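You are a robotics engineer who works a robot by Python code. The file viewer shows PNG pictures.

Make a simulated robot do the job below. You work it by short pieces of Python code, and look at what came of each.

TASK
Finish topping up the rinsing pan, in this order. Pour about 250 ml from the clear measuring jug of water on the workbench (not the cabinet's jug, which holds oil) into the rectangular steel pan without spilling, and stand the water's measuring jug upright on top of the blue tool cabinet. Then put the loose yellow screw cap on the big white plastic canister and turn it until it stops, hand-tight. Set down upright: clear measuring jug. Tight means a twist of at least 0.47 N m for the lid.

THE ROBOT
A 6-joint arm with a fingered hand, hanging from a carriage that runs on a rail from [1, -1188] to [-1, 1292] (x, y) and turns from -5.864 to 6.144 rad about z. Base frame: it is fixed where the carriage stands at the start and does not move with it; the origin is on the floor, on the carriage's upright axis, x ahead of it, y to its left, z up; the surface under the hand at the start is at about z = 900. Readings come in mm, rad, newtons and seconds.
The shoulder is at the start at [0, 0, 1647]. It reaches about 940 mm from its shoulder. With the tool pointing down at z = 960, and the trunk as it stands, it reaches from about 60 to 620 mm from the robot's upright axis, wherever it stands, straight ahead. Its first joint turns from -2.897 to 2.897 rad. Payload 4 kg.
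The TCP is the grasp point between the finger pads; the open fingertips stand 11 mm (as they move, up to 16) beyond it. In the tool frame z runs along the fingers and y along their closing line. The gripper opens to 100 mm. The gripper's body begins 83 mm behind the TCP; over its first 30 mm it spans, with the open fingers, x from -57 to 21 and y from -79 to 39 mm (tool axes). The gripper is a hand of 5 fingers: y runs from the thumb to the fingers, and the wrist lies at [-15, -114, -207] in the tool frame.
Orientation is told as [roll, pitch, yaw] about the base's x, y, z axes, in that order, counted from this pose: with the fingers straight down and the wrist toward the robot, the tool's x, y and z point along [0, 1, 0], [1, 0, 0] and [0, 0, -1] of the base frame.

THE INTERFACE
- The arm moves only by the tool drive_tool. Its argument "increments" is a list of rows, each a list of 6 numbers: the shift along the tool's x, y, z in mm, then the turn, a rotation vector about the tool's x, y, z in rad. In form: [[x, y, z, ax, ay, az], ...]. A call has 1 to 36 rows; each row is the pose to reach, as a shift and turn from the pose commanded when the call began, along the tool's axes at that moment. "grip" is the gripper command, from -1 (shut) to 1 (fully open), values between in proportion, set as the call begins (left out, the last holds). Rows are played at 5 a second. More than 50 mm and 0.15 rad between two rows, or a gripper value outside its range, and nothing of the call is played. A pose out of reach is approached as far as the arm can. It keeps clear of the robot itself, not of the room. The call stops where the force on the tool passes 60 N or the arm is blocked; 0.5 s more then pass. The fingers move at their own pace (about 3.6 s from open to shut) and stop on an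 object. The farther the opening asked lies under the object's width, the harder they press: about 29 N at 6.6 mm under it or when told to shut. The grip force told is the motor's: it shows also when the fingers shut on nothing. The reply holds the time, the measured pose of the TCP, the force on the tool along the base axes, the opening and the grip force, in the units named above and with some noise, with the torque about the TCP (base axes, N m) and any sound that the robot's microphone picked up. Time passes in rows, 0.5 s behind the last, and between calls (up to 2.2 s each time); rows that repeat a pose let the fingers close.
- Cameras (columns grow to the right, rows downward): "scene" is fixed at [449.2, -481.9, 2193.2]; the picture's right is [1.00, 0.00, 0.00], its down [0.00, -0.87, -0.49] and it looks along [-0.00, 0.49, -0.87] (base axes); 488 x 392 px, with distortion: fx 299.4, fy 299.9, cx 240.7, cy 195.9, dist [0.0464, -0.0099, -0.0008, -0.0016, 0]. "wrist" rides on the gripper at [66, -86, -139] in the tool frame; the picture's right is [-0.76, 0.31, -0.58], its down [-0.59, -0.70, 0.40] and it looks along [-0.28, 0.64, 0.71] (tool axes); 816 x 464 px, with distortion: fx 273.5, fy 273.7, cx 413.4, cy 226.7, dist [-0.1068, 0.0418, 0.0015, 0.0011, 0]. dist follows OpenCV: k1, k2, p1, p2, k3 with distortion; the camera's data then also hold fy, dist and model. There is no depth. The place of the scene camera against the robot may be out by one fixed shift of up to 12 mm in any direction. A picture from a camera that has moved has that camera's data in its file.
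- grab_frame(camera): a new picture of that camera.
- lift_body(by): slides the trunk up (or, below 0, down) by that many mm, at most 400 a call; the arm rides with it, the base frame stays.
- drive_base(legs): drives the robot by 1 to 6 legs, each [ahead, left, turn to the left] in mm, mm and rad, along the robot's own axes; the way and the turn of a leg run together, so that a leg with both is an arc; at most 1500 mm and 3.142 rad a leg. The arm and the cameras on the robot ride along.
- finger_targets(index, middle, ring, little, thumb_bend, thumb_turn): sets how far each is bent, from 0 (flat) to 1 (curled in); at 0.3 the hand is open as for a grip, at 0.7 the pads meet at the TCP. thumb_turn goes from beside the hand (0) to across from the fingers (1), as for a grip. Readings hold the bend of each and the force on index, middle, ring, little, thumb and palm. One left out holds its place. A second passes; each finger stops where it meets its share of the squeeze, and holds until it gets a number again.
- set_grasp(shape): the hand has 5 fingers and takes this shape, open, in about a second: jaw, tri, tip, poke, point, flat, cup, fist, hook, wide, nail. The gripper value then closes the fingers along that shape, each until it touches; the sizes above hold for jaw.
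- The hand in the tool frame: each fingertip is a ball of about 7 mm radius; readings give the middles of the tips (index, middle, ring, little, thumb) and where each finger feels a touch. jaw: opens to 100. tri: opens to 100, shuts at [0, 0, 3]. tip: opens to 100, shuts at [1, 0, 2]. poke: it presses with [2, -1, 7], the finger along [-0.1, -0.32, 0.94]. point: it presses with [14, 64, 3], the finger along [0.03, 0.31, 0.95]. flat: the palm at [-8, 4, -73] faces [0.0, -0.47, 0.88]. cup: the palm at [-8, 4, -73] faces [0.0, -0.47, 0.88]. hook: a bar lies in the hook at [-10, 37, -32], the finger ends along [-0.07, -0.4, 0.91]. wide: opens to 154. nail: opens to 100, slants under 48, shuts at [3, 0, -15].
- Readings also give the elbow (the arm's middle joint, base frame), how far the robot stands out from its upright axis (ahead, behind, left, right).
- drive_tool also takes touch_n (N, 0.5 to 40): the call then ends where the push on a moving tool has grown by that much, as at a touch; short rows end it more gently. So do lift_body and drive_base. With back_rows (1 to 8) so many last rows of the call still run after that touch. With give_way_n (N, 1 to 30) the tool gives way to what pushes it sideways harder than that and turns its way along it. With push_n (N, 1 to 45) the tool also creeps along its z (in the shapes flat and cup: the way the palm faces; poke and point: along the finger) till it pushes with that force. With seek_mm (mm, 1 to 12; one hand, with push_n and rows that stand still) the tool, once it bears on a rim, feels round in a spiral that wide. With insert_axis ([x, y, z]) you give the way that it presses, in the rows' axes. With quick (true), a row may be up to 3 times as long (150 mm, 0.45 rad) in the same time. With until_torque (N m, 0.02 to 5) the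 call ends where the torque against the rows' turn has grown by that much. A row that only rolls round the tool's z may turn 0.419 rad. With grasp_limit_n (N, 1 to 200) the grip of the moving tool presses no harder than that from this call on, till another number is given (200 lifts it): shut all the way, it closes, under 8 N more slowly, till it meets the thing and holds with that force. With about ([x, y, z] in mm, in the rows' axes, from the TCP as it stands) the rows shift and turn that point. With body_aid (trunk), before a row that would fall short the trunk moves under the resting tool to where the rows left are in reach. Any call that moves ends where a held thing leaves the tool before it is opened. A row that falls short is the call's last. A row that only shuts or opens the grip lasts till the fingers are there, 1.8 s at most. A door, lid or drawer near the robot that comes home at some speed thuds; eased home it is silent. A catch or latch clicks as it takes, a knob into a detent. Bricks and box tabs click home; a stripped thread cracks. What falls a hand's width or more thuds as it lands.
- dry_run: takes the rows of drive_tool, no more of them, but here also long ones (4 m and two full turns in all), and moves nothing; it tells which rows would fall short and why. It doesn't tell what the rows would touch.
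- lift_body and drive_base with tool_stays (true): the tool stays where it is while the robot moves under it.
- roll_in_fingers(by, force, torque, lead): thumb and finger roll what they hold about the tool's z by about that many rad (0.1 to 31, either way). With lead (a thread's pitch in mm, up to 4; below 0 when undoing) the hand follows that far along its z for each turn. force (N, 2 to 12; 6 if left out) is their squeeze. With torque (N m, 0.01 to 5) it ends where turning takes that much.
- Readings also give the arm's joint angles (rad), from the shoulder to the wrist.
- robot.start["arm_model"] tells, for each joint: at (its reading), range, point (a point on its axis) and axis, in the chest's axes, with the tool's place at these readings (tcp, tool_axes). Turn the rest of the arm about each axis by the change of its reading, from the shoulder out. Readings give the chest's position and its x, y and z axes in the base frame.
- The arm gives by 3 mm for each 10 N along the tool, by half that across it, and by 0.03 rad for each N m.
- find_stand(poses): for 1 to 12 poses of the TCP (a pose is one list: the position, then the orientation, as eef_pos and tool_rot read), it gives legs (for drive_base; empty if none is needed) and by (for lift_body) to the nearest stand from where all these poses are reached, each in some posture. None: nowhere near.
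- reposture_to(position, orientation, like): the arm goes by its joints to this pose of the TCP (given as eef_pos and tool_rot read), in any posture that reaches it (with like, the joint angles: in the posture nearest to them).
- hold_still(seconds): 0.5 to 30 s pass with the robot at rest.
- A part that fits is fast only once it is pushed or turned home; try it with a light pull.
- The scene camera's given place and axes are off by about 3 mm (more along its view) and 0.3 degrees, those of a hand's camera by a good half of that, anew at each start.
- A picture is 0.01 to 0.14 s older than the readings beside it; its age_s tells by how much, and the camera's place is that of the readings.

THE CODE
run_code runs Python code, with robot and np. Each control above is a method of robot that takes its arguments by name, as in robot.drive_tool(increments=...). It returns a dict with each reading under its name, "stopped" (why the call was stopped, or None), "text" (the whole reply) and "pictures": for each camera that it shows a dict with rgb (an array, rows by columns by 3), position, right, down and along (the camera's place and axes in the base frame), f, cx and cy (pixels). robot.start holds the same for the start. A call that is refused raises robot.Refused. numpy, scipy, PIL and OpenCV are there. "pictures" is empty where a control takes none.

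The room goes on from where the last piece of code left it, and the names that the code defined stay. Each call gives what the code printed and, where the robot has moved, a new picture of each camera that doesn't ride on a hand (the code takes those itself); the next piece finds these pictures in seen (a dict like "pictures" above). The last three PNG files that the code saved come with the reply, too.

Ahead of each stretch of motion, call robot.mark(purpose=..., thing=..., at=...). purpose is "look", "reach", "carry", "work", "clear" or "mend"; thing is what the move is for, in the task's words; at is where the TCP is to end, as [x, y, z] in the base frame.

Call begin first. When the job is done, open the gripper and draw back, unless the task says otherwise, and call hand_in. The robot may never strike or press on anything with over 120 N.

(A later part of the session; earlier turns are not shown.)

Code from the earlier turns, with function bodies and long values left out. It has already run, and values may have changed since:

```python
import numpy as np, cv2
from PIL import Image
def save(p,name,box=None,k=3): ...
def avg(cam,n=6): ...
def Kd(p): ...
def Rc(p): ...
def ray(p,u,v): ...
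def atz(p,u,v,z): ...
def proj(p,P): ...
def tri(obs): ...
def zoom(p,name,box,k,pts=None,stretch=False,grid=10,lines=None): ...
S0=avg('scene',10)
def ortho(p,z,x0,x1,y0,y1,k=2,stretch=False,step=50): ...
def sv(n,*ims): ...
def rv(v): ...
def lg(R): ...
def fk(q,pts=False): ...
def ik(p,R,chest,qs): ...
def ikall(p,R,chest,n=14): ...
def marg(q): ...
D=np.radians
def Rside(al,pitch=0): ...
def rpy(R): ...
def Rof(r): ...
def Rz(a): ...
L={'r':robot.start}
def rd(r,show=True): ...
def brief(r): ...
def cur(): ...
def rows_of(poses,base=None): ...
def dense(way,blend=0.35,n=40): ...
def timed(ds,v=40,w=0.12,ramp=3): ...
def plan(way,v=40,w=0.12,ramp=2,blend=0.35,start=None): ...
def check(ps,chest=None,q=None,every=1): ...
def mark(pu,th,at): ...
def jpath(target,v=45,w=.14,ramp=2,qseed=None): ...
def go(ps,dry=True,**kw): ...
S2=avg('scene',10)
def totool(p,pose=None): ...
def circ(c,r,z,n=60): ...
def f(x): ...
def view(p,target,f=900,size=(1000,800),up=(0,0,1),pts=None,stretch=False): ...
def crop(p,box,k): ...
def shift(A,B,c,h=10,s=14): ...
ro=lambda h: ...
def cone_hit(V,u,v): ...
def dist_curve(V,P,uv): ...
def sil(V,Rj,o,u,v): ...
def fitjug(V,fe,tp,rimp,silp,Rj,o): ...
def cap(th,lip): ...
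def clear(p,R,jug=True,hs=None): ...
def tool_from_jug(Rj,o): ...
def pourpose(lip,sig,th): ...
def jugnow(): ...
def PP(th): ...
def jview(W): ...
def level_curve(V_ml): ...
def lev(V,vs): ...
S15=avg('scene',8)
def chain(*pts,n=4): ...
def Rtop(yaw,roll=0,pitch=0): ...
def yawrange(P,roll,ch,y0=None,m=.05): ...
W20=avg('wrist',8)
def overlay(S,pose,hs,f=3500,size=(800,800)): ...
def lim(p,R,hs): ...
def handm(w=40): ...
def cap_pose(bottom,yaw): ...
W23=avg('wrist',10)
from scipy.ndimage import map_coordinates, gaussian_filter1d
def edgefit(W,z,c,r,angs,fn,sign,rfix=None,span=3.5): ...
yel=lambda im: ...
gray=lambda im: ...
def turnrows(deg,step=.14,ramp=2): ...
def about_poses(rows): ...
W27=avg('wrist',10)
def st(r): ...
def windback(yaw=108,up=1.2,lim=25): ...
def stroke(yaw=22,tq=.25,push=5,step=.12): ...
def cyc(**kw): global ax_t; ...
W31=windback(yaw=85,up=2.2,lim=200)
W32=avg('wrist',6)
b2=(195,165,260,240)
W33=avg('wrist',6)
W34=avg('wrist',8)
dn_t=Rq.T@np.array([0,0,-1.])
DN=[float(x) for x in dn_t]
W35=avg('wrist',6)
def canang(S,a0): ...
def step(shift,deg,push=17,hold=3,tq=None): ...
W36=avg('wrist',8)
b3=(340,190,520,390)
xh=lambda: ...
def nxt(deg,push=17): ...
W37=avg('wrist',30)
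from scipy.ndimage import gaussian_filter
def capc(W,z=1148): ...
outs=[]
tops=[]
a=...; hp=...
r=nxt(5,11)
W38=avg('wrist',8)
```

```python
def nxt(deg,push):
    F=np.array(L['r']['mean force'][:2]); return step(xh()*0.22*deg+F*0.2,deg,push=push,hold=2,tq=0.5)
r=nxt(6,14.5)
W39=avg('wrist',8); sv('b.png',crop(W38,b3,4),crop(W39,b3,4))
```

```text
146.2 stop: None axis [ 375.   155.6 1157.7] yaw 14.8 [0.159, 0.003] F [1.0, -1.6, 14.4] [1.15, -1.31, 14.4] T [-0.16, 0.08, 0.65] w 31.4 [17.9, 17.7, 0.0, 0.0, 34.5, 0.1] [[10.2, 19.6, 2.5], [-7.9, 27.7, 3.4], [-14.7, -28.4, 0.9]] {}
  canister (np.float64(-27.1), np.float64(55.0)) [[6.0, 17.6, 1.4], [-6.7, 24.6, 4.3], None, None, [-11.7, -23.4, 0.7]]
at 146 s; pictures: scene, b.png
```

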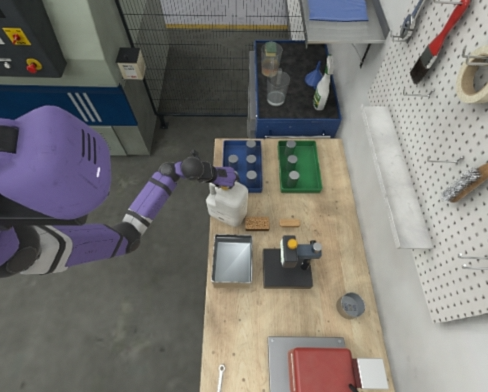

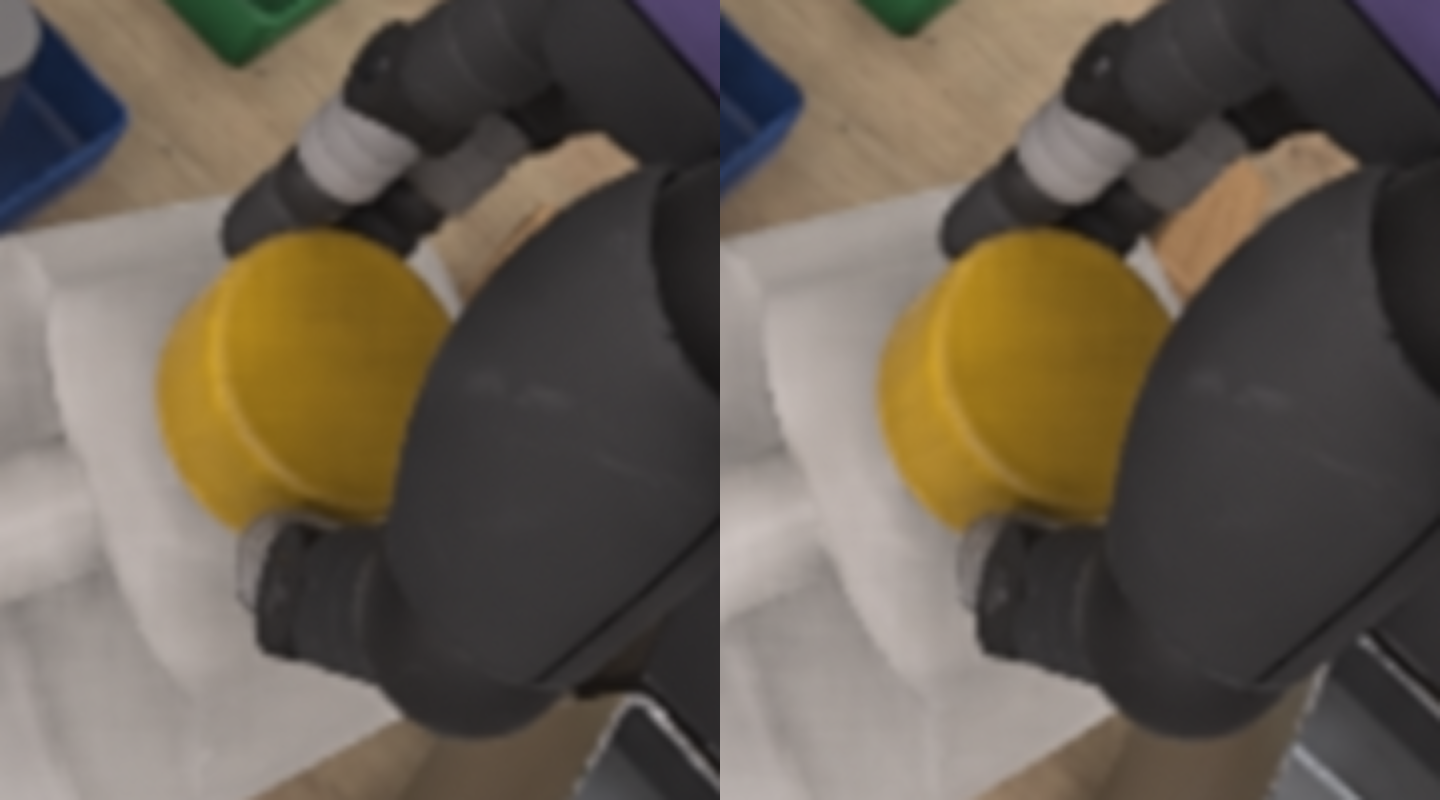

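```python
mark('clear','yellow screw cap',cur()[0])
r=step(-xh()*3.6,-15,push=15,hold=0)
W40=avg('wrist',8);S40=avg('scene',16); print(canang(S40,D(-26)),canang(S15,D(-1)),canang(S0,D(-1)))
sv('c.png',ortho(W27,1025,270,430,70,250,4.5,False,20),ortho(W40,1025,270,430,70,250,4.5,False,20))
sv('a.png',ortho(S15,901,270,500,40,200,3.5,True,20),ortho(S40,901,270,500,40,200,3.5,True,20))
```

```text
148.7 stop: None axis [ 376.5  151.2 1159.2] yaw 28.8 [0.167, 0.001] F [0.5, 0.1, 12.6] None T [-0.02, 0.03, 0.05] w 32.4 [15.1, 15.4, 0.1, 0.0, 30.0, 0.1] [[9.1, 21.3, 3.7], [-9.5, 25.6, 4.0], [-2.5, -29.0, 1.5]] {}
  canister (np.float64(-30.4), np.float64(55.6)) [[6.9, 19.4, 3.8], [-8.4, 22.2, 3.9], None, None, [-3.3, -24.9, 2.6]]
(np.float64(-31.3), np.float64(55.0)) (np.float64(-1.1), np.float64(57.2)) (np.float64(-0.6), np.float64(57.6))
at 149 s; pictures: scene, c.png, a.png
```

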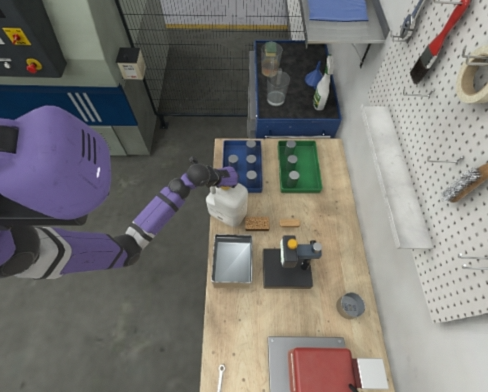

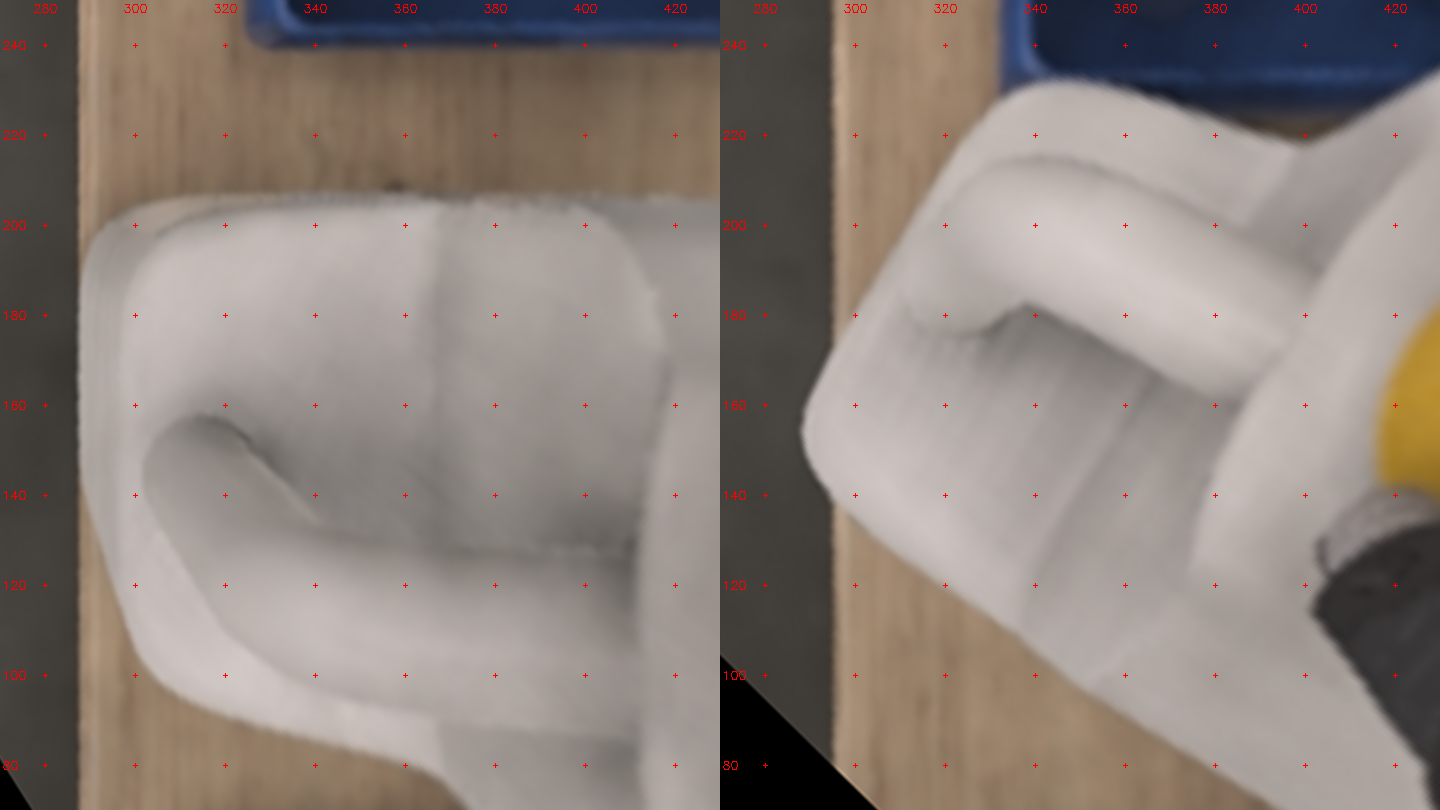

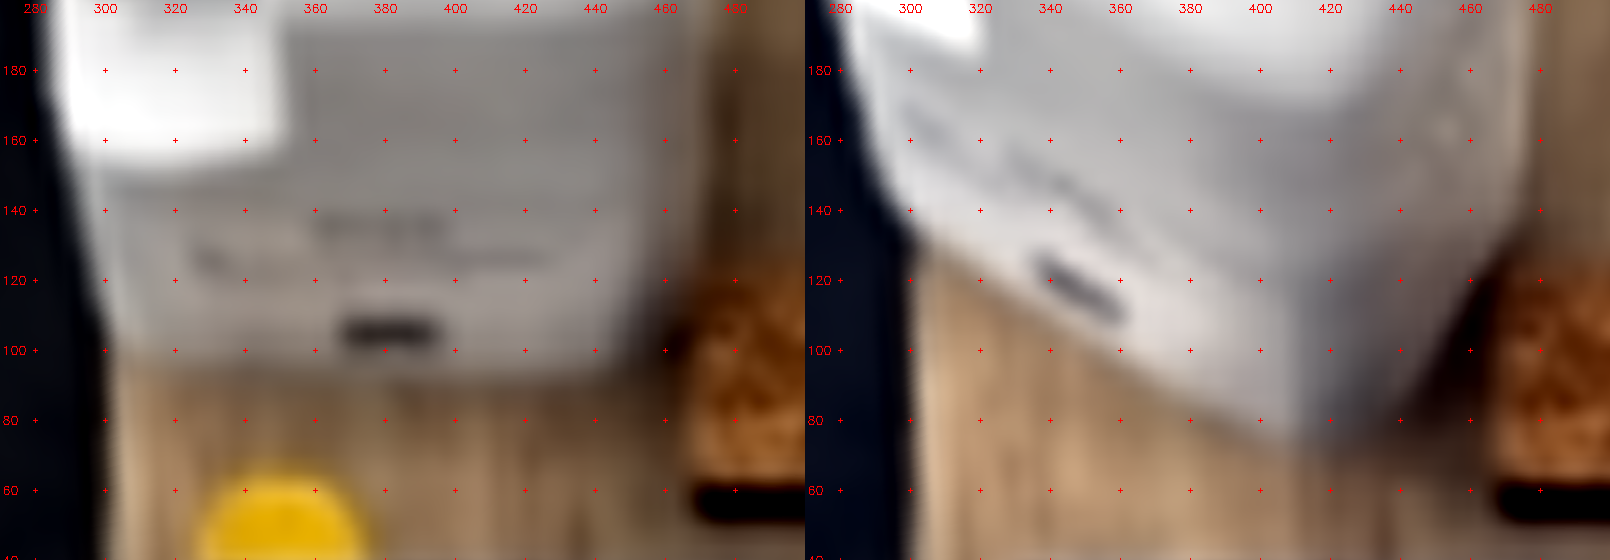

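```python
mark('mend','white plastic canister',cur()[0]+[0,0,2])
u=[float(x) for x in -dn_t*6.5]
r=st(robot.drive_tool(increments=[[x*k for x in u]+[0,0,0] for k in(.35,.7,1,1,1)]))
```

```text
149.8 stop: None axis [ 376.5  152.5 1158.6] yaw 28.4 [0.165, 0.006] F [-0.6, 2.3, 3.4] [0.92, 2.91, 2.2] T [-0.02, 0.03, -0.24] w 31.5 [11.7, 16.0, 0.0, 0.1, 27.8, 0.0] [[9.1, 21.3, 3.7], [-9.5, 25.6, 4.0], [-6.0, -28.5, 2.3]] {}
at 150 s; pictures: scene
```

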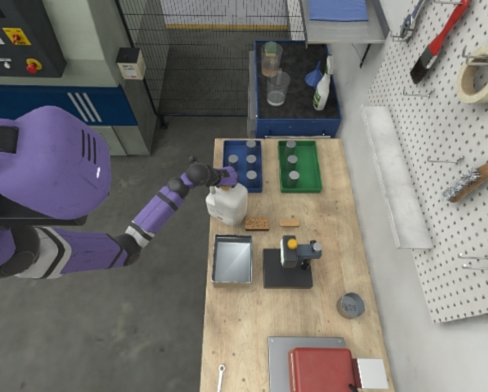

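```python
p,R=cur(); u=[float(x) for x in R.T@np.array([0.3,1.0,2.8])]
r=st(robot.drive_tool(increments=[u+[0,0,0]]*4)); a=canang(avg('scene',10),D(-28)); print(a)
```

```text
150.7 stop: None axis [ 373.6  150.6 1160.1] yaw 28.2 [0.165, 0.008] F [-1.3, -0.5, 0.0] [-1.64, 0.19, 0.05] T [0.02, 0.0, -0.3] w 31.7 [9.2, 16.2, 0.0, 0.1, 29.2, 0.1] [[8.9, 19.5, 3.7], [-9.5, 25.6, 4.0], [-9.7, -29.2, 1.9]] {}
(np.float64(-24.1), np.float64(58.1))
at 151 s; pictures: scene
```

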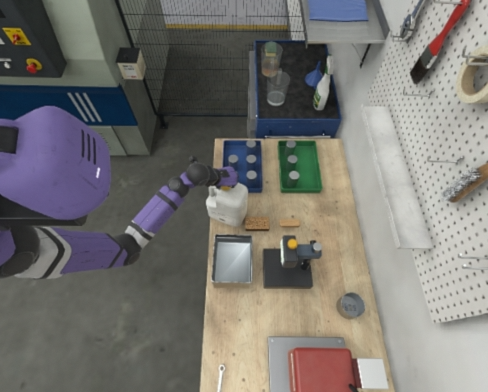

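```python
W41=avg('wrist',6)
p,R=cur(); ax_t=[-5.0,-3.0,3.0]; u=R.T@np.array([-0.3,0,3.5])
rows=[[float(x) for x in u*.6]+[0,0,0]]+[[float(x) for x in u]+r[3:] for r in turnrows(-19,.05,2)]
mark('mend','white plastic canister',about_poses(rows)[-1][0])
r=st(robot.drive_tool(increments=rows,about=ax_t,until_torque=0.15))
S42=avg('scene',10);W42=avg('wrist',6); print(canang(S42,D(-6)),canang(S42,D(-15)))
sv('a.png',crop(S15,b2,8),crop(S42,b2,8)); b4=(160,180,480,420); sv('b.png',crop(W41,b4,2.6),crop(W42,b4,2.6))
```

```text
153.5 stop: None axis [ 376.1  147.  1160.7] yaw 47.4 [0.169, 0.013] F [0.5, -0.9, -7.4] None T [-0.02, 0.08, -0.14] w 30.3 [9.1, 14.6, 0.1, 0.0, 25.5, 0.0] [[8.9, 19.5, 3.7], [-7.8, 26.0, 4.0], [-13.3, -29.3, 1.8]] {}
(np.float64(-4.1), np.float64(57.9)) (np.float64(-5.0), np.float64(58.8))
at 154 s; pictures: scene, a.png, b.png
```

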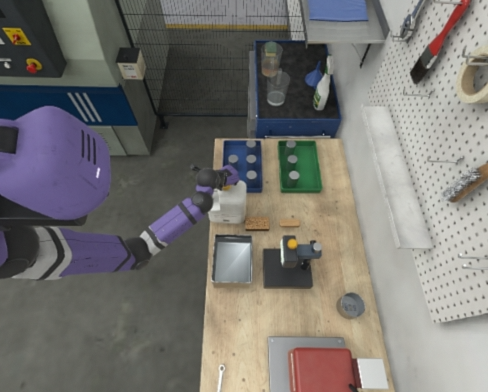

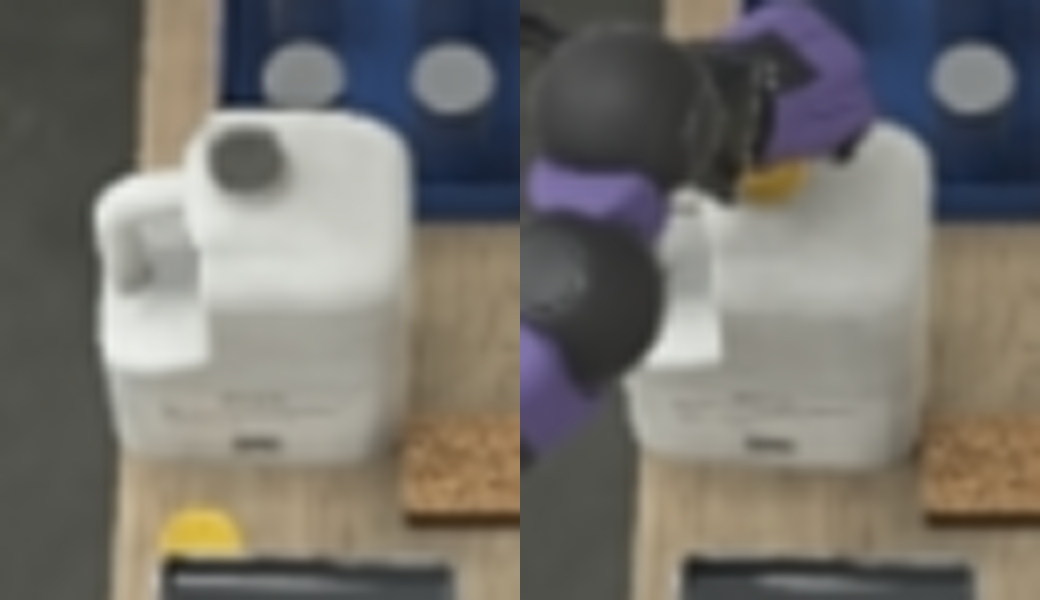

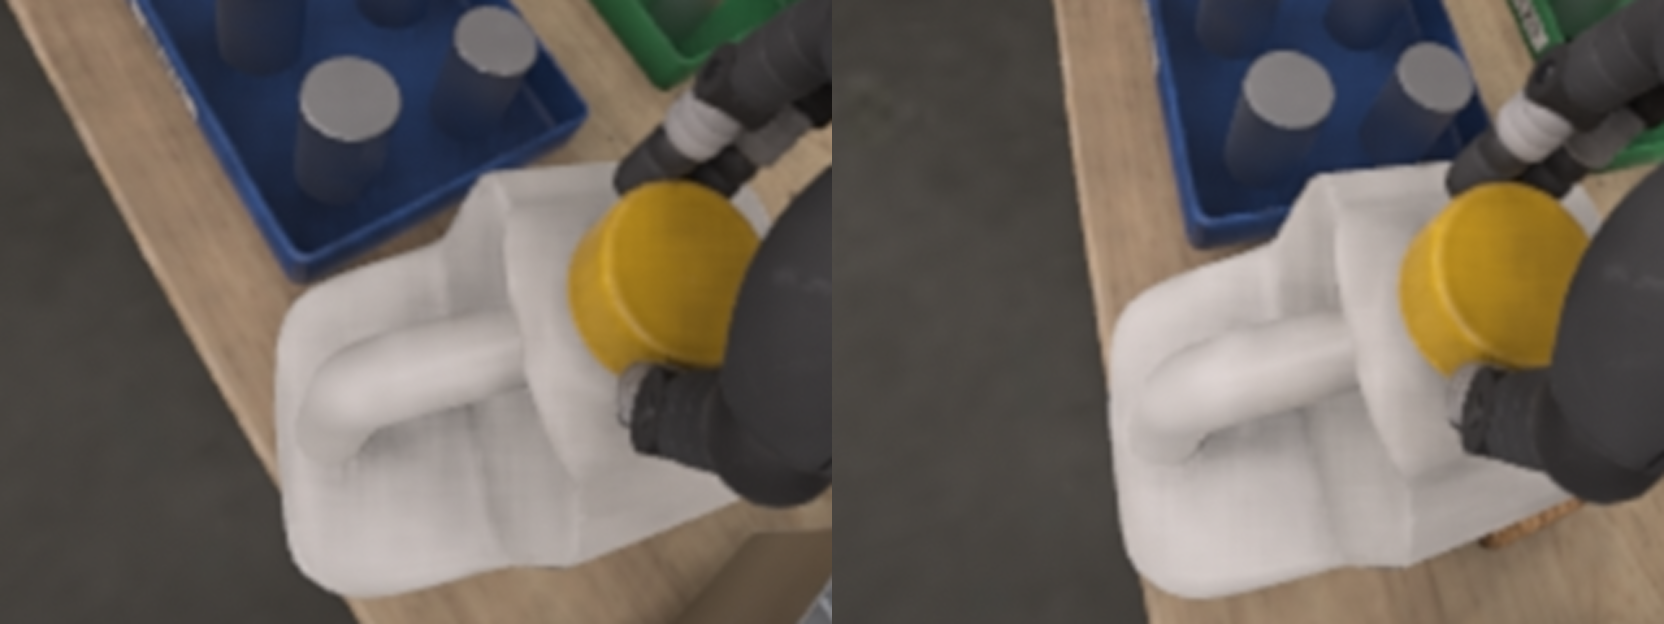

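```python
print(L['r'].get('touch'))
W42=avg('wrist',30)
outs=[]
for nm,W,ca in [('32',W32,-19.8),('33',W33,-20.2),('37',W37,-23.2),('38',W38,-25),('39',W39,-27.3),('40',W40,-31),('41',W41,-24.1),('42',W42,-4.3)]:
    c,a=capc(W); an=np.arange(140,240,.25)
    A,Z=np.meshgrid(D(an+ca),np.arange(1167,1151,-.2));uv=proj(W,np.c_[c[0]+23*np.cos(A.ravel()),c[1]+23*np.sin(A.ravel()),Z.ravel()])
    G=np.log(np.asarray(W['rgb'])[...,:2].sum(2)+1);im=map_coordinates(G,[uv[:,1],uv[:,0]],order=3).reshape(A.shape)
    outs.append(hp(gaussian_filter(im,(14,2)),(0,20),7000))
    s=im.mean(0);s=s-gaussian_filter1d(s,20);m=(an+ca>a%360-45)&(an+ca<a%360+8);w=np.hanning(m.sum())**.5
    z=(s[m]*w*np.exp(2j*np.pi*(an[m]-185)/13.6)).sum()/w.sum();print(nm,c,round(a%360),'amp',round(abs(z)*1e3,1),'phase deg',round(np.angle(z)/2/np.pi*13.6,1))
Image.fromarray(cv2.resize(np.vstack(outs),None,fx=3,fy=1.6)).save('a.png')
```

```text
[[7.2, 16.2, 1.8], [-8.9, 22.0, 3.9], None, None, [-11.9, -23.6, 2.4]]
32 [385.61 148.81] 180 amp 3.8 phase deg -4.1
33 [384.96 148.18] 172 amp 4.7 phase deg -4.1
37 [384.82 150.62] 175 amp 1.7 phase deg -3.1
38 [384.48 149.24] 170 amp 1.7 phase deg -3.9
39 [383.53 149.53] 164 amp 3.9 phase deg -6.2
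40 [382.34 151.15] 179 amp 1.2 phase deg -5.0
41 [382.74 146.63] 178 amp 2.7 phase deg -4.1
42 [383.79 147.71] 197 amp 0.5 phase deg 6.3
at 154 s; pictures: a.png
```

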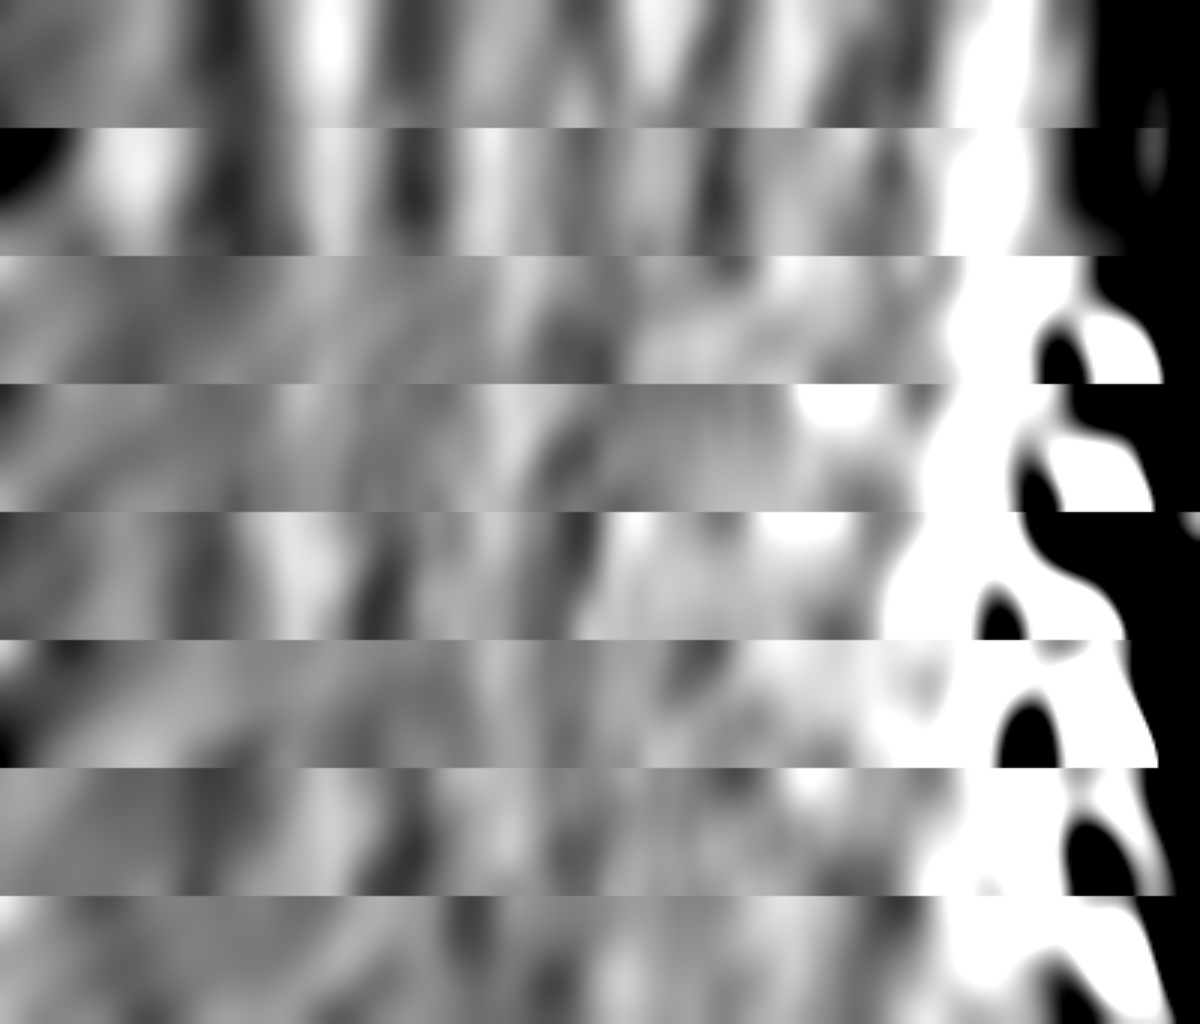

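```python
p,R=cur(); ax_t=[-6.0,-2.5,3.0]; mark('work','yellow screw cap',p-[0,0,2])
d=dn_t*9; s=R.T@np.r_[xh()*0.8,0]
rows=[[float(x) for x in d*k]+[0,0,0] for k in(.5,1,1,1)]+[[float(x) for x in np.r_[d+s*k,dn_t*D(9)*k]] for k in list(np.arange(1,7)/6)+[1,1]]
r=st(robot.drive_tool(increments=rows,about=ax_t,push_n=15,insert_axis=DN,until_torque=0.8))
print(canang(avg('scene',10),D(-6)))
```

```text
156.1 stop: None axis [ 380.7  150.7 1157. ] yaw 39.6 [0.169, 0.005] F [-3.7, -3.5, 15.6] [-3.89, -3.3, 15.16] T [-0.32, 0.1, 0.38] w 30.5 [13.6, 16.0, 0.1, 0.0, 34.7, 0.1] [[10.2, 17.5, 3.0], [-7.8, 26.0, 4.0], [-13.8, -29.4, 1.6]] {}
(np.float64(-5.6), np.float64(54.7))
at 156 s; pictures: scene
```

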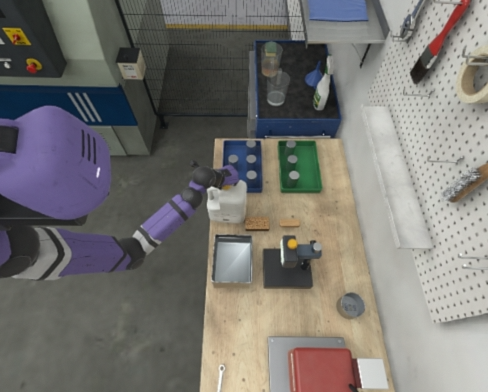

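```python
r=step(np.array([-2.0,-1.7])+xh()*0.5,6,push=15,hold=2,tq=0.4); print(canang(avg('scene',10),D(-8)))
```

```text
158.0 stop: None axis [ 380.6  150.2 1157.2] yaw 33.7 [0.163, -0.003] F [1.1, -1.7, 15.6] [0.01, -1.26, 15.45] T [-0.18, 0.02, 0.55] w 31.2 [17.9, 16.7, 0.1, 0.0, 33.9, 0.0] [[10.1, 19.1, 2.6], [-8.4, 27.3, 5.0], [-11.0, -28.8, 0.8]] {}
  canister (np.float64(-15.1), np.float64(54.3)) [[6.8, 17.7, 2.7], [-7.8, 22.5, 3.8], None, None, [-9.3, -24.6, 1.7]]
(np.float64(-13.1), np.float64(53.8))
at 158 s; pictures: scene
```

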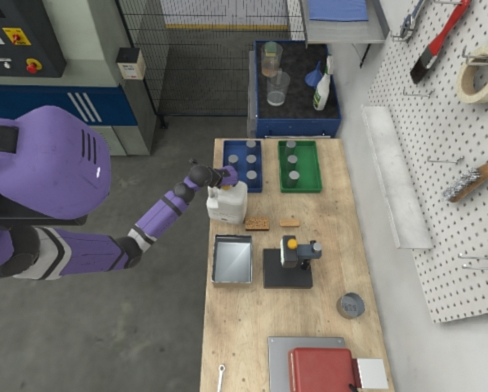

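```python
p,R=cur(); end=np.array([345,100,1262.])
ps=[(p,R)]*2+[(p+[0,0,2],R),(p+[0,0,6],R)]+plan([(p+[0,0,55],Rtop(37,-10)),(end,Rtop(42,-14))],28,.1,ramp=2,blend=.6,start=(p+[0,0,6],R)); check(ps,every=3)
mark('clear','yellow screw cap',end)
go(ps,grip=1)
S43=avg('scene',12);W43=avg('wrist',10); print(canang(S43,D(-14)))
save(W43,'a.png',k=2); b5=(190,25,400,392); sv('b.png',crop(S2,b5,3.2),crop(S43,b5,3.2))
sv('c.png',view(W43,[383,149,1155],2400,(800,800))['rgb'],ortho(S43,901,270,500,20,250,800/230,True,20)[:800])
```

```text
0 [ 380.  156. 1161.] [-0.85  0.28  0.    1.6   0.08 -1.21  0.22] 0.0 0.79 el [  92. -186. 1299.] j5 [ 257.    1. 1339.] j6 [ 311.   52. 1363.]
3 [ 380.  156. 1167.] [-0.85  0.28  0.    1.62  0.09 -1.23  0.22] 0.0 0.78 el [  92. -185. 1299.] j5 [ 257.    2. 1344.] j6 [ 311.   52. 1369.]
6 [ 376.  150. 1216.] [-0.73  0.32  0.    1.72 -0.48 -1.36  0.64] 0.0 0.65 el [ 115. -188. 1305.] j5 [ 294.  -29. 1385.] j6 [ 316.   39. 1417.]
8 [ 356.  117. 1248.] [-0.57  0.4   0.    1.8  -1.47 -1.31  1.49] 6.3 0.0 el [ 152. -193. 1319.] j5 [ 341.  -72. 1435.] j6 [ 305.   -3. 1440.]
9 [ 349.  106. 1257.] [-0.54  0.36  0.    1.87 -1.47 -1.27  1.48] 16.0 0.0 el [ 142. -204. 1311.] j5 [ 330.  -90. 1434.] j6 [ 295.  -20. 1439.]
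10 [ 345.  100. 1262.] [-0.53  0.33  0.    1.91 -1.47 -1.26  1.47] 20.8 0.0 el [ 136. -209. 1307.] j5 [ 325.  -98. 1434.] j6 [ 291.  -28. 1439.]
Traceback (most recent call last):
  File "code71", line 5, in <module>
    go(ps,grip=1)
    ~~^^^^^^^^^^^
  File "code10", line 13, in go
    assert t.startswith('every row is in reach'),t
           ~~~~~~~~~~~~^^^^^^^^^^^^^^^^^^^^^^^^^
AssertionError: would fall short: row 10, 11 (row 10: joint 4 at its end (1 is at the shoulder); short by 19.0 mm and 0.017 rad; another posture of the arm reaches the last pose; with body_aid the robot looks for a place from which the rows are in reach)
fingertips at the last pose, as now bent (base frame): [[348.0, 119.0, 1251.0], [365.0, 111.0, 1246.0], [350.0, 59.0, 1300.0], [358.0, 52.0, 1305.0], [325.0, 71.0, 1249.0]]
at 158 s; pictures: scene
```

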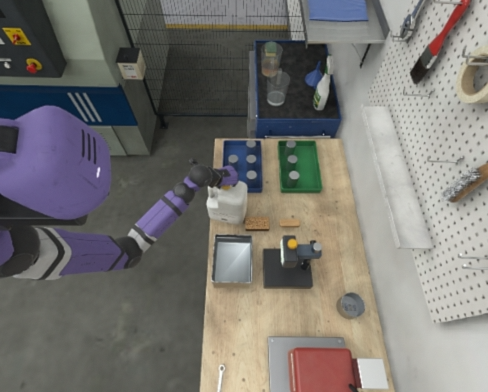

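```python
p,R=cur(); end=np.array([345,100,1262.])
ps=[(p,R)]*2+[(p+[0,0,2],R),(p+[0,0,6],R)]+plan([(p+[0,0,55],Rtop(34,-10,-3)),(end,Rtop(34,-10,-14))],28,.1,ramp=2,blend=.6,start=(p+[0,0,6],R)); check(ps,every=3)
mark('clear','yellow screw cap',end)
go(ps,grip=1)
S43=avg('scene',12);W43=avg('wrist',10); print(canang(S43,D(-14)))
save(W43,'a.png',k=2); b5=(190,25,400,392); sv('b.png',crop(S2,b5,3.2),crop(S43,b5,3.2))
sv('c.png',view(W43,[383,149,1155],2400,(800,800))['rgb'],ortho(S43,901,270,500,20,250,3.5,True,20)[:800])
```

```text
0 [ 380.  156. 1161.] [-0.85  0.28  0.    1.6   0.08 -1.21  0.22] 0.0 0.79 el [  92. -186. 1299.] j5 [ 257.    1. 1339.] j6 [ 311.   52. 1363.]
3 [ 380.  156. 1167.] [-0.85  0.28  0.    1.62  0.09 -1.23  0.22] 0.0 0.78 el [  92. -185. 1299.] j5 [ 257.    2. 1344.] j6 [ 311.   52. 1369.]
6 [ 376.  150. 1216.] [-0.87  0.26  0.    1.77  0.2  -1.3   0.13] 0.0 0.71 el [  86. -188. 1297.] j5 [ 241.   -5. 1375.] j6 [ 297.   37. 1409.]
9 [ 349.  106. 1257.] [-0.95  0.11  0.    2.06  0.54 -1.25 -0.16] 0.0 0.5 el [  46. -226. 1281.] j5 [ 178.  -41. 1391.] j6 [ 243.  -20. 1428.]
10 [ 345.  100. 1262.] [-0.96  0.09  0.    2.09  0.58 -1.24 -0.19] 0.0 0.47 el [  41. -231. 1279.] j5 [ 171.  -46. 1392.] j6 [ 237.  -27. 1430.]
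{'t': 162.4, 'stopped': None, 'eef_pos': [338.4, 98.5, 1251.4], 'tool_rot': [0.186, -0.223, 0.53], 'force': [0.8, -0.5, 0.6], 'torque': [0.04, 0.03, 0.0], 'width': 99.1, 'gripper_force': 0.1, 'finger forces': [0.0, 0.0, 0.0, 0.0, 0.1, 0.1], 'joint angles': [-0.986, 0.077, 0.0, 2.08, 0.632, -1.223, -0.202], 'chest position': [0.4, -289.0, 1645.8]} {"joints allow a turn about the tool's z of": [0.0, 0.0]}
(np.float64(-26.3), np.float64(56.5))
at 162 s; pictures: scene, a.png, b.png, c.png
```

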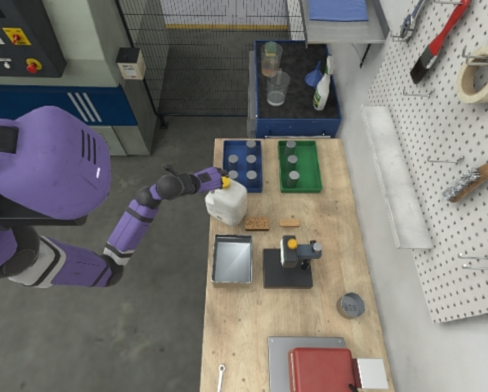

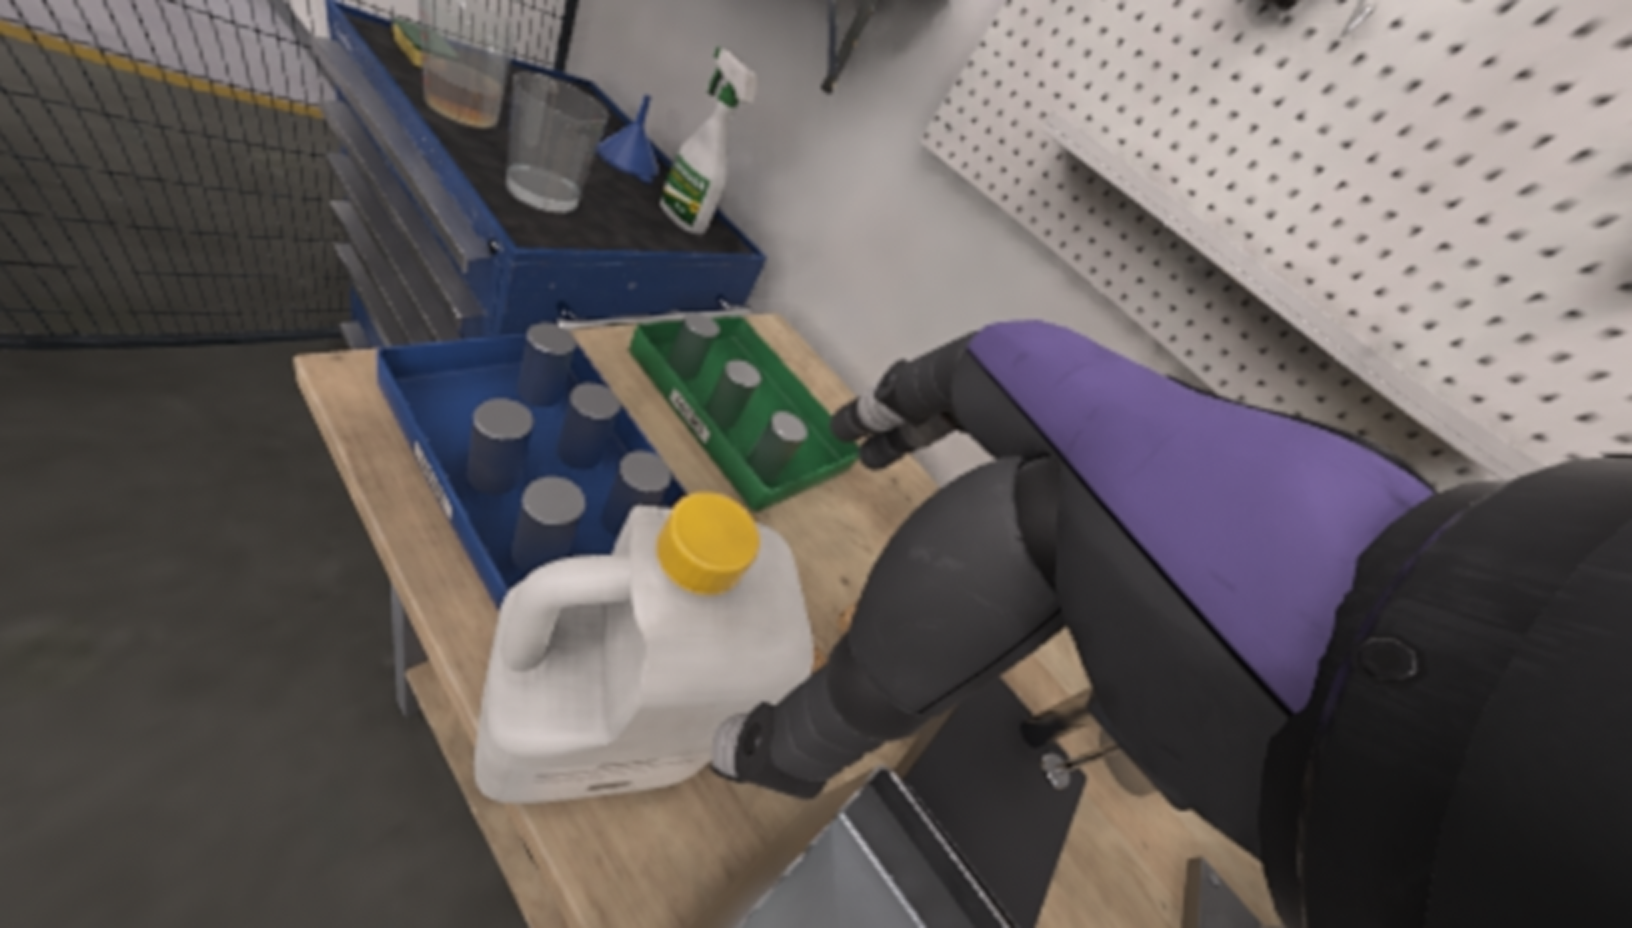

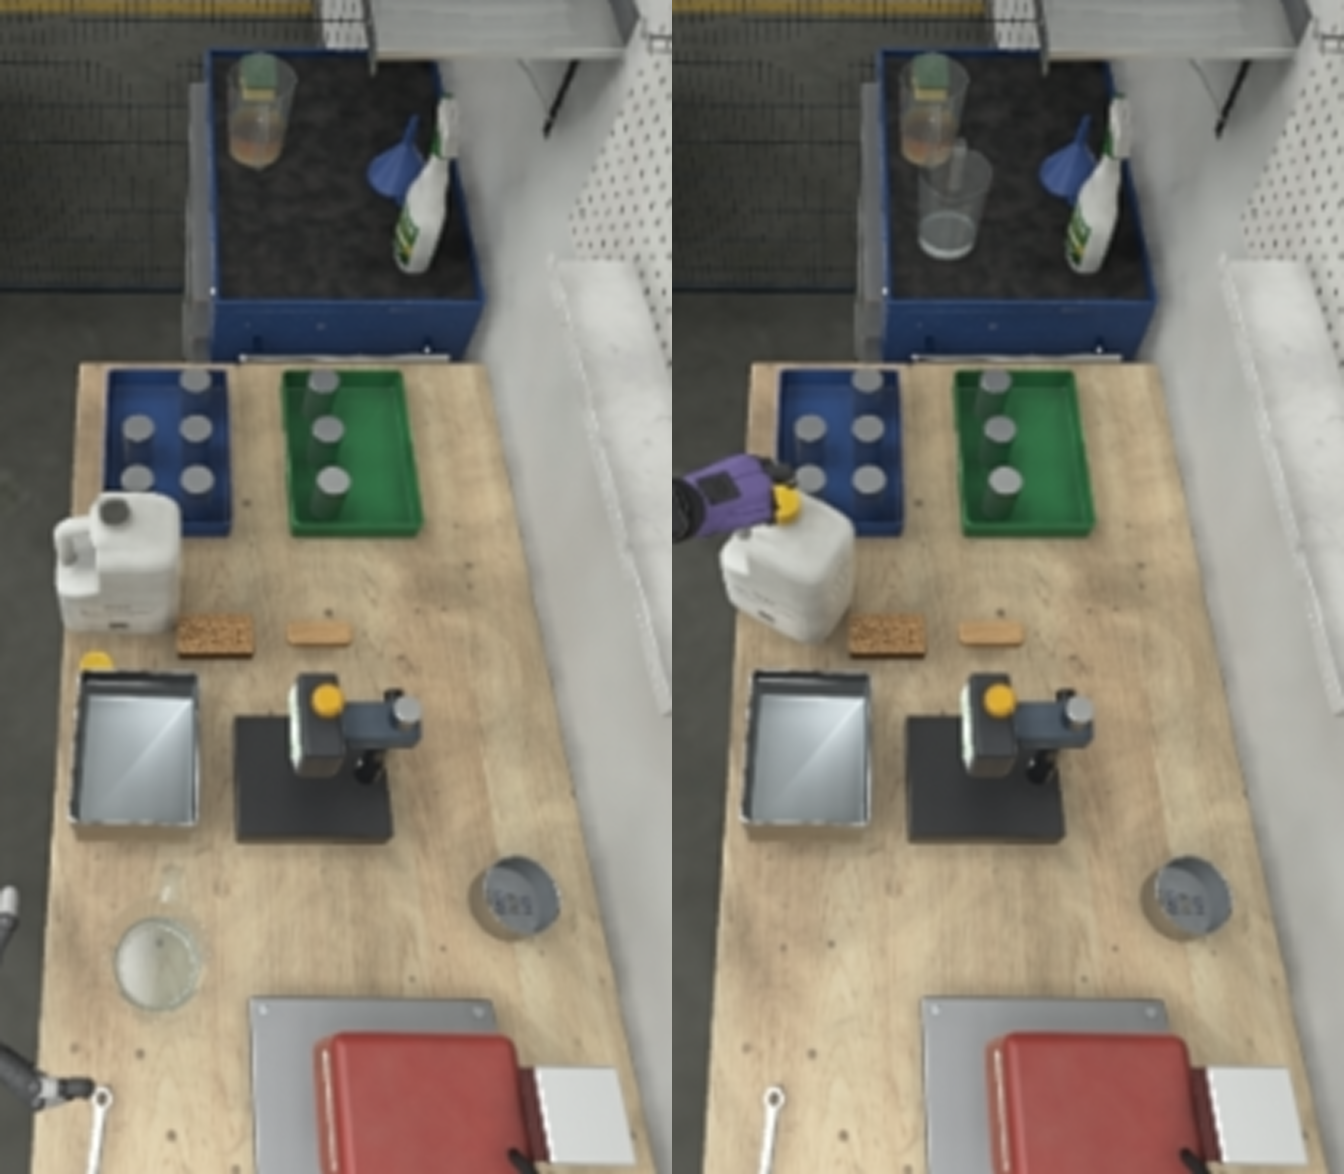

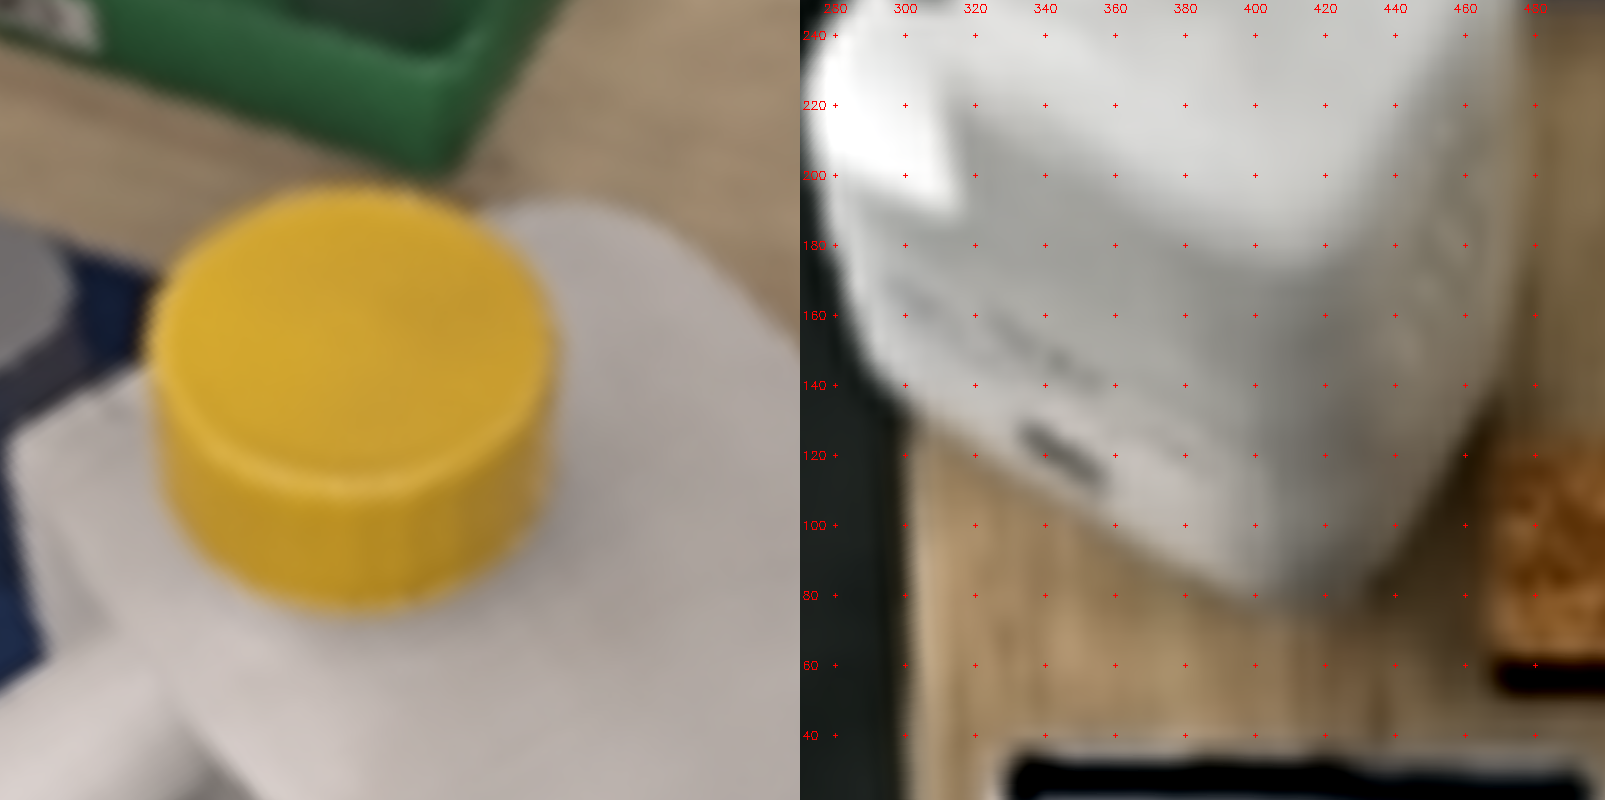

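```python
ca=canang(S43,D(-29)); print(ca, capc(W43))
def aty(W,u,v,y=149.5): d=ray(W,u/2,v/2);o=W['position'];return (o+d*(y-o[1])/d[1]-[382.5,0,0])[[0,2]].round(1)
print([aty(W23,*x) for x in[(487,470),(520,448),(552,432),(578,442),(600,465),(635,505)]])
print([aty(W20,*x) for x in[(440,375),(465,340),(490,310),(530,291),(580,286),(635,283)]])
cc=capc(W43)[0]-[1,0]; e=np.array([np.cos(D(180+ca[0])),np.sin(D(180+ca[0])),0]); n=np.array([-e[1],e[0],0]); C=np.r_[cc,0]
def atp(W,u,v): d=ray(W,u/2,v/2);o=W['position'];X=o+d*((C-o)@n)/(d@n);return np.array([(X-C)@e,X[2]]).round(1)
print([atp(W43,*x) for x in[(522,650),(527,615),(540,592),(565,582),(600,580),(628,580)]])
sv('a.png',view(W43,C+e*55+[0,0,1100],1800,(1000,900))['rgb'])
```

```text
(np.float64(-30.7), np.float64(54.2)) (array([378.7, 152.6]), np.float64(-155.14962460384723))
[array([ -70.2, 1026.3]), array([ -71.3, 1068.6]), array([ -70.5, 1099.3]), array([ -62.5, 1112. ]), array([ -51.2, 1116.8]), array([ -32.2, 1122.8])]
[array([ -67. , 1023.3]), array([ -68.9, 1065.2]), array([ -69. , 1093.9]), array([ -60.9, 1110. ]), array([ -44.5, 1115.1]), array([ -23.6, 1119.5])]
[array([  69.4, 1028.9]), array([  72.1, 1074.5]), array([  69.1, 1100.6]), array([  58.9, 1112.2]), array([  42.5, 1116.3]), array([  28.7, 1118. ])]
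at 162 s; pictures: a.png
```

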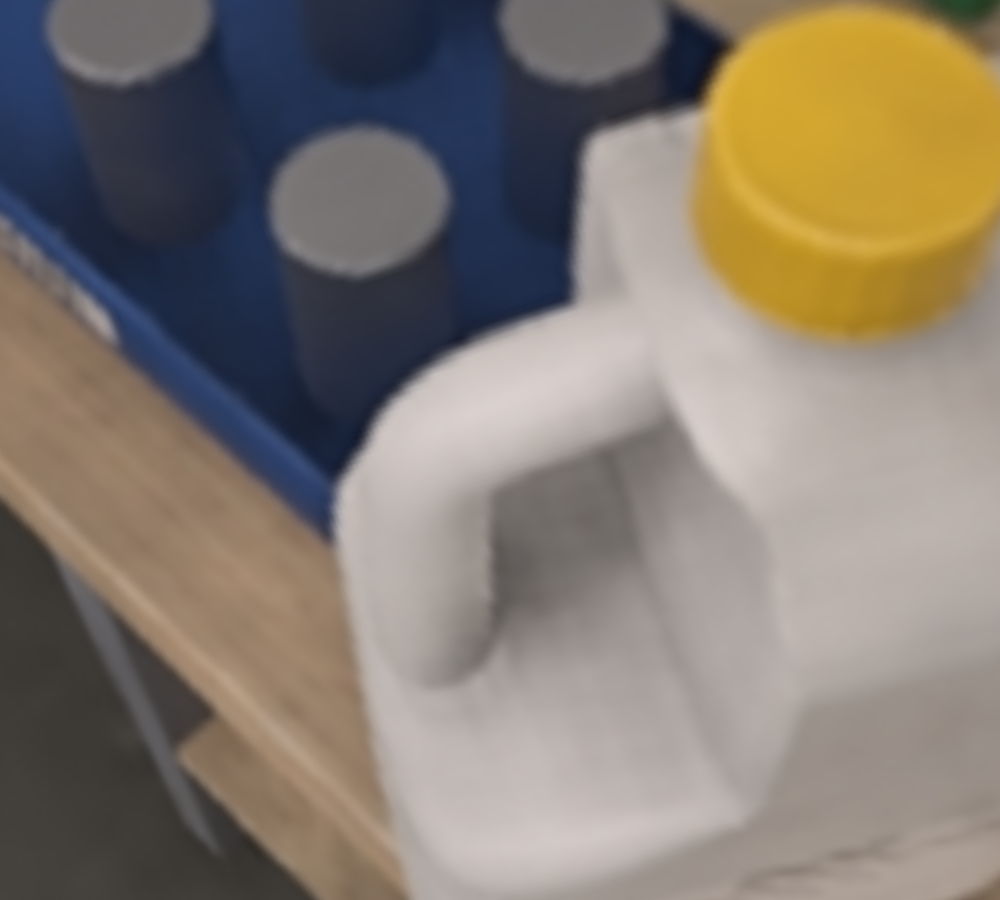

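```python
yh=90+ca[0]; Rh=Rtop(yh,32); ph=C+e*57+[0,0,1111]-Rh@np.array([0,-1,3.5])
ps=plan([(ph-Rh[:,2]*65,Rh),(ph,Rh)],28,.13,ramp=3,blend=.5); check(ps,every=4)
def rot_pose(k,p0,R0_,deg=26): Q=Rz(D(deg*k)); return C+Q@(p0-C)+np.array([4,-3,0])*k,Q@R0_
check([rot_pose(1,ph,Rh)])
def capclear(p,R,w):
    h=handm(w);P=h[:,:3]@R.T+p;rr=np.linalg.norm(P[:,:2]-C[:2],axis=1);a=(P-C)@e;b=abs((P-C)@n)
    d1=np.hypot(np.maximum(0,rr-23.5),np.maximum(0,P[:,2]-1171))-h[:,3]; d2=np.linalg.norm(np.maximum(0,np.c_[a-28,b-57,P[:,2]-1140]),axis=1)-h[:,3]; return int(min(d1.min(),d2.min()))
cl=[capclear(*x,35) for x in ps];print(cl);assert min(cl)>=8
mark('mend','white plastic canister',ph)
go(ps,grip=0.0)
W44=avg('wrist',6); p,R=cur(); print(R.T@(C+e*57+[0,0,1111]-p))
HL=np.array([C+e*a+[0,0,b] for a,b in[(70,1030),(70,1060),(70,1090),(68,1102),(60,1111.5),(45,1116),(28,1119)]])
zoom(W44,'a.png',(250,150,560,420),4,HL,grid=20)
```

```text
0 [ 337.  102. 1248.] [-1.02  0.1   0.    2.07  0.73 -1.22 -0.31] 0.0 0.5 el [  39. -227. 1280.] j5 [ 159.  -33. 1388.] j6 [ 229.  -19. 1420.]
4 [ 318.  150. 1210.] [-1.24  0.26  0.    1.8   1.15 -1.06 -0.9 ] 0.0 0.31 el [  43. -164. 1297.] j5 [ 121.   61. 1380.] j6 [ 198.   64. 1395.]
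8 [ 309.  194. 1148.] [-1.35  0.38  0.    1.38  1.09 -0.84 -1.03] 0.0 0.37 el [  38. -120. 1315.] j5 [  92.  126. 1325.] j6 [ 168.  145. 1332.]
11 [ 328.  184. 1114.] [-1.3   0.34  0.    1.31  0.94 -0.8  -0.9 ] 0.0 0.53 el [  44. -135. 1309.] j5 [ 113.  108. 1293.] j6 [ 186.  135. 1297.]
0 [ 323.  155. 1114.] [-1.04  0.1   0.    1.64  0.2  -0.91 -0.85] 0.0 0.93 el [  38. -226. 1280.] j5 [ 166.   -8. 1285.] j6 [ 217.   50. 1297.]
[73, 67, 58, 46, 36, 31, 37, 50, 35, 24, 17, 13]
{'t': 165.2, 'stopped': None, 'eef_pos': [328.5, 183.5, 1114.2], 'tool_rot': [-0.559, -0.001, 1.034], 'force': [0.7, -0.2, 0.7], 'torque': [-0.03, 0.01, -0.03], 'width': 49.2, 'gripper_force': 0.0, 'finger forces': [0.1, 0.1, 0.0, 0.1, 0.1, 0.0], 'joint angles': [-1.297, 0.342, 0.0, 1.312, 0.934, -0.794, -0.894], 'chest position': [0.4, -289.0, 1645.8]} {"joints allow a turn about the tool's z of": [0.873, -0.873]}
[ 0.779 -1.453  3.285]
at 165 s; pictures: scene, a.png
```

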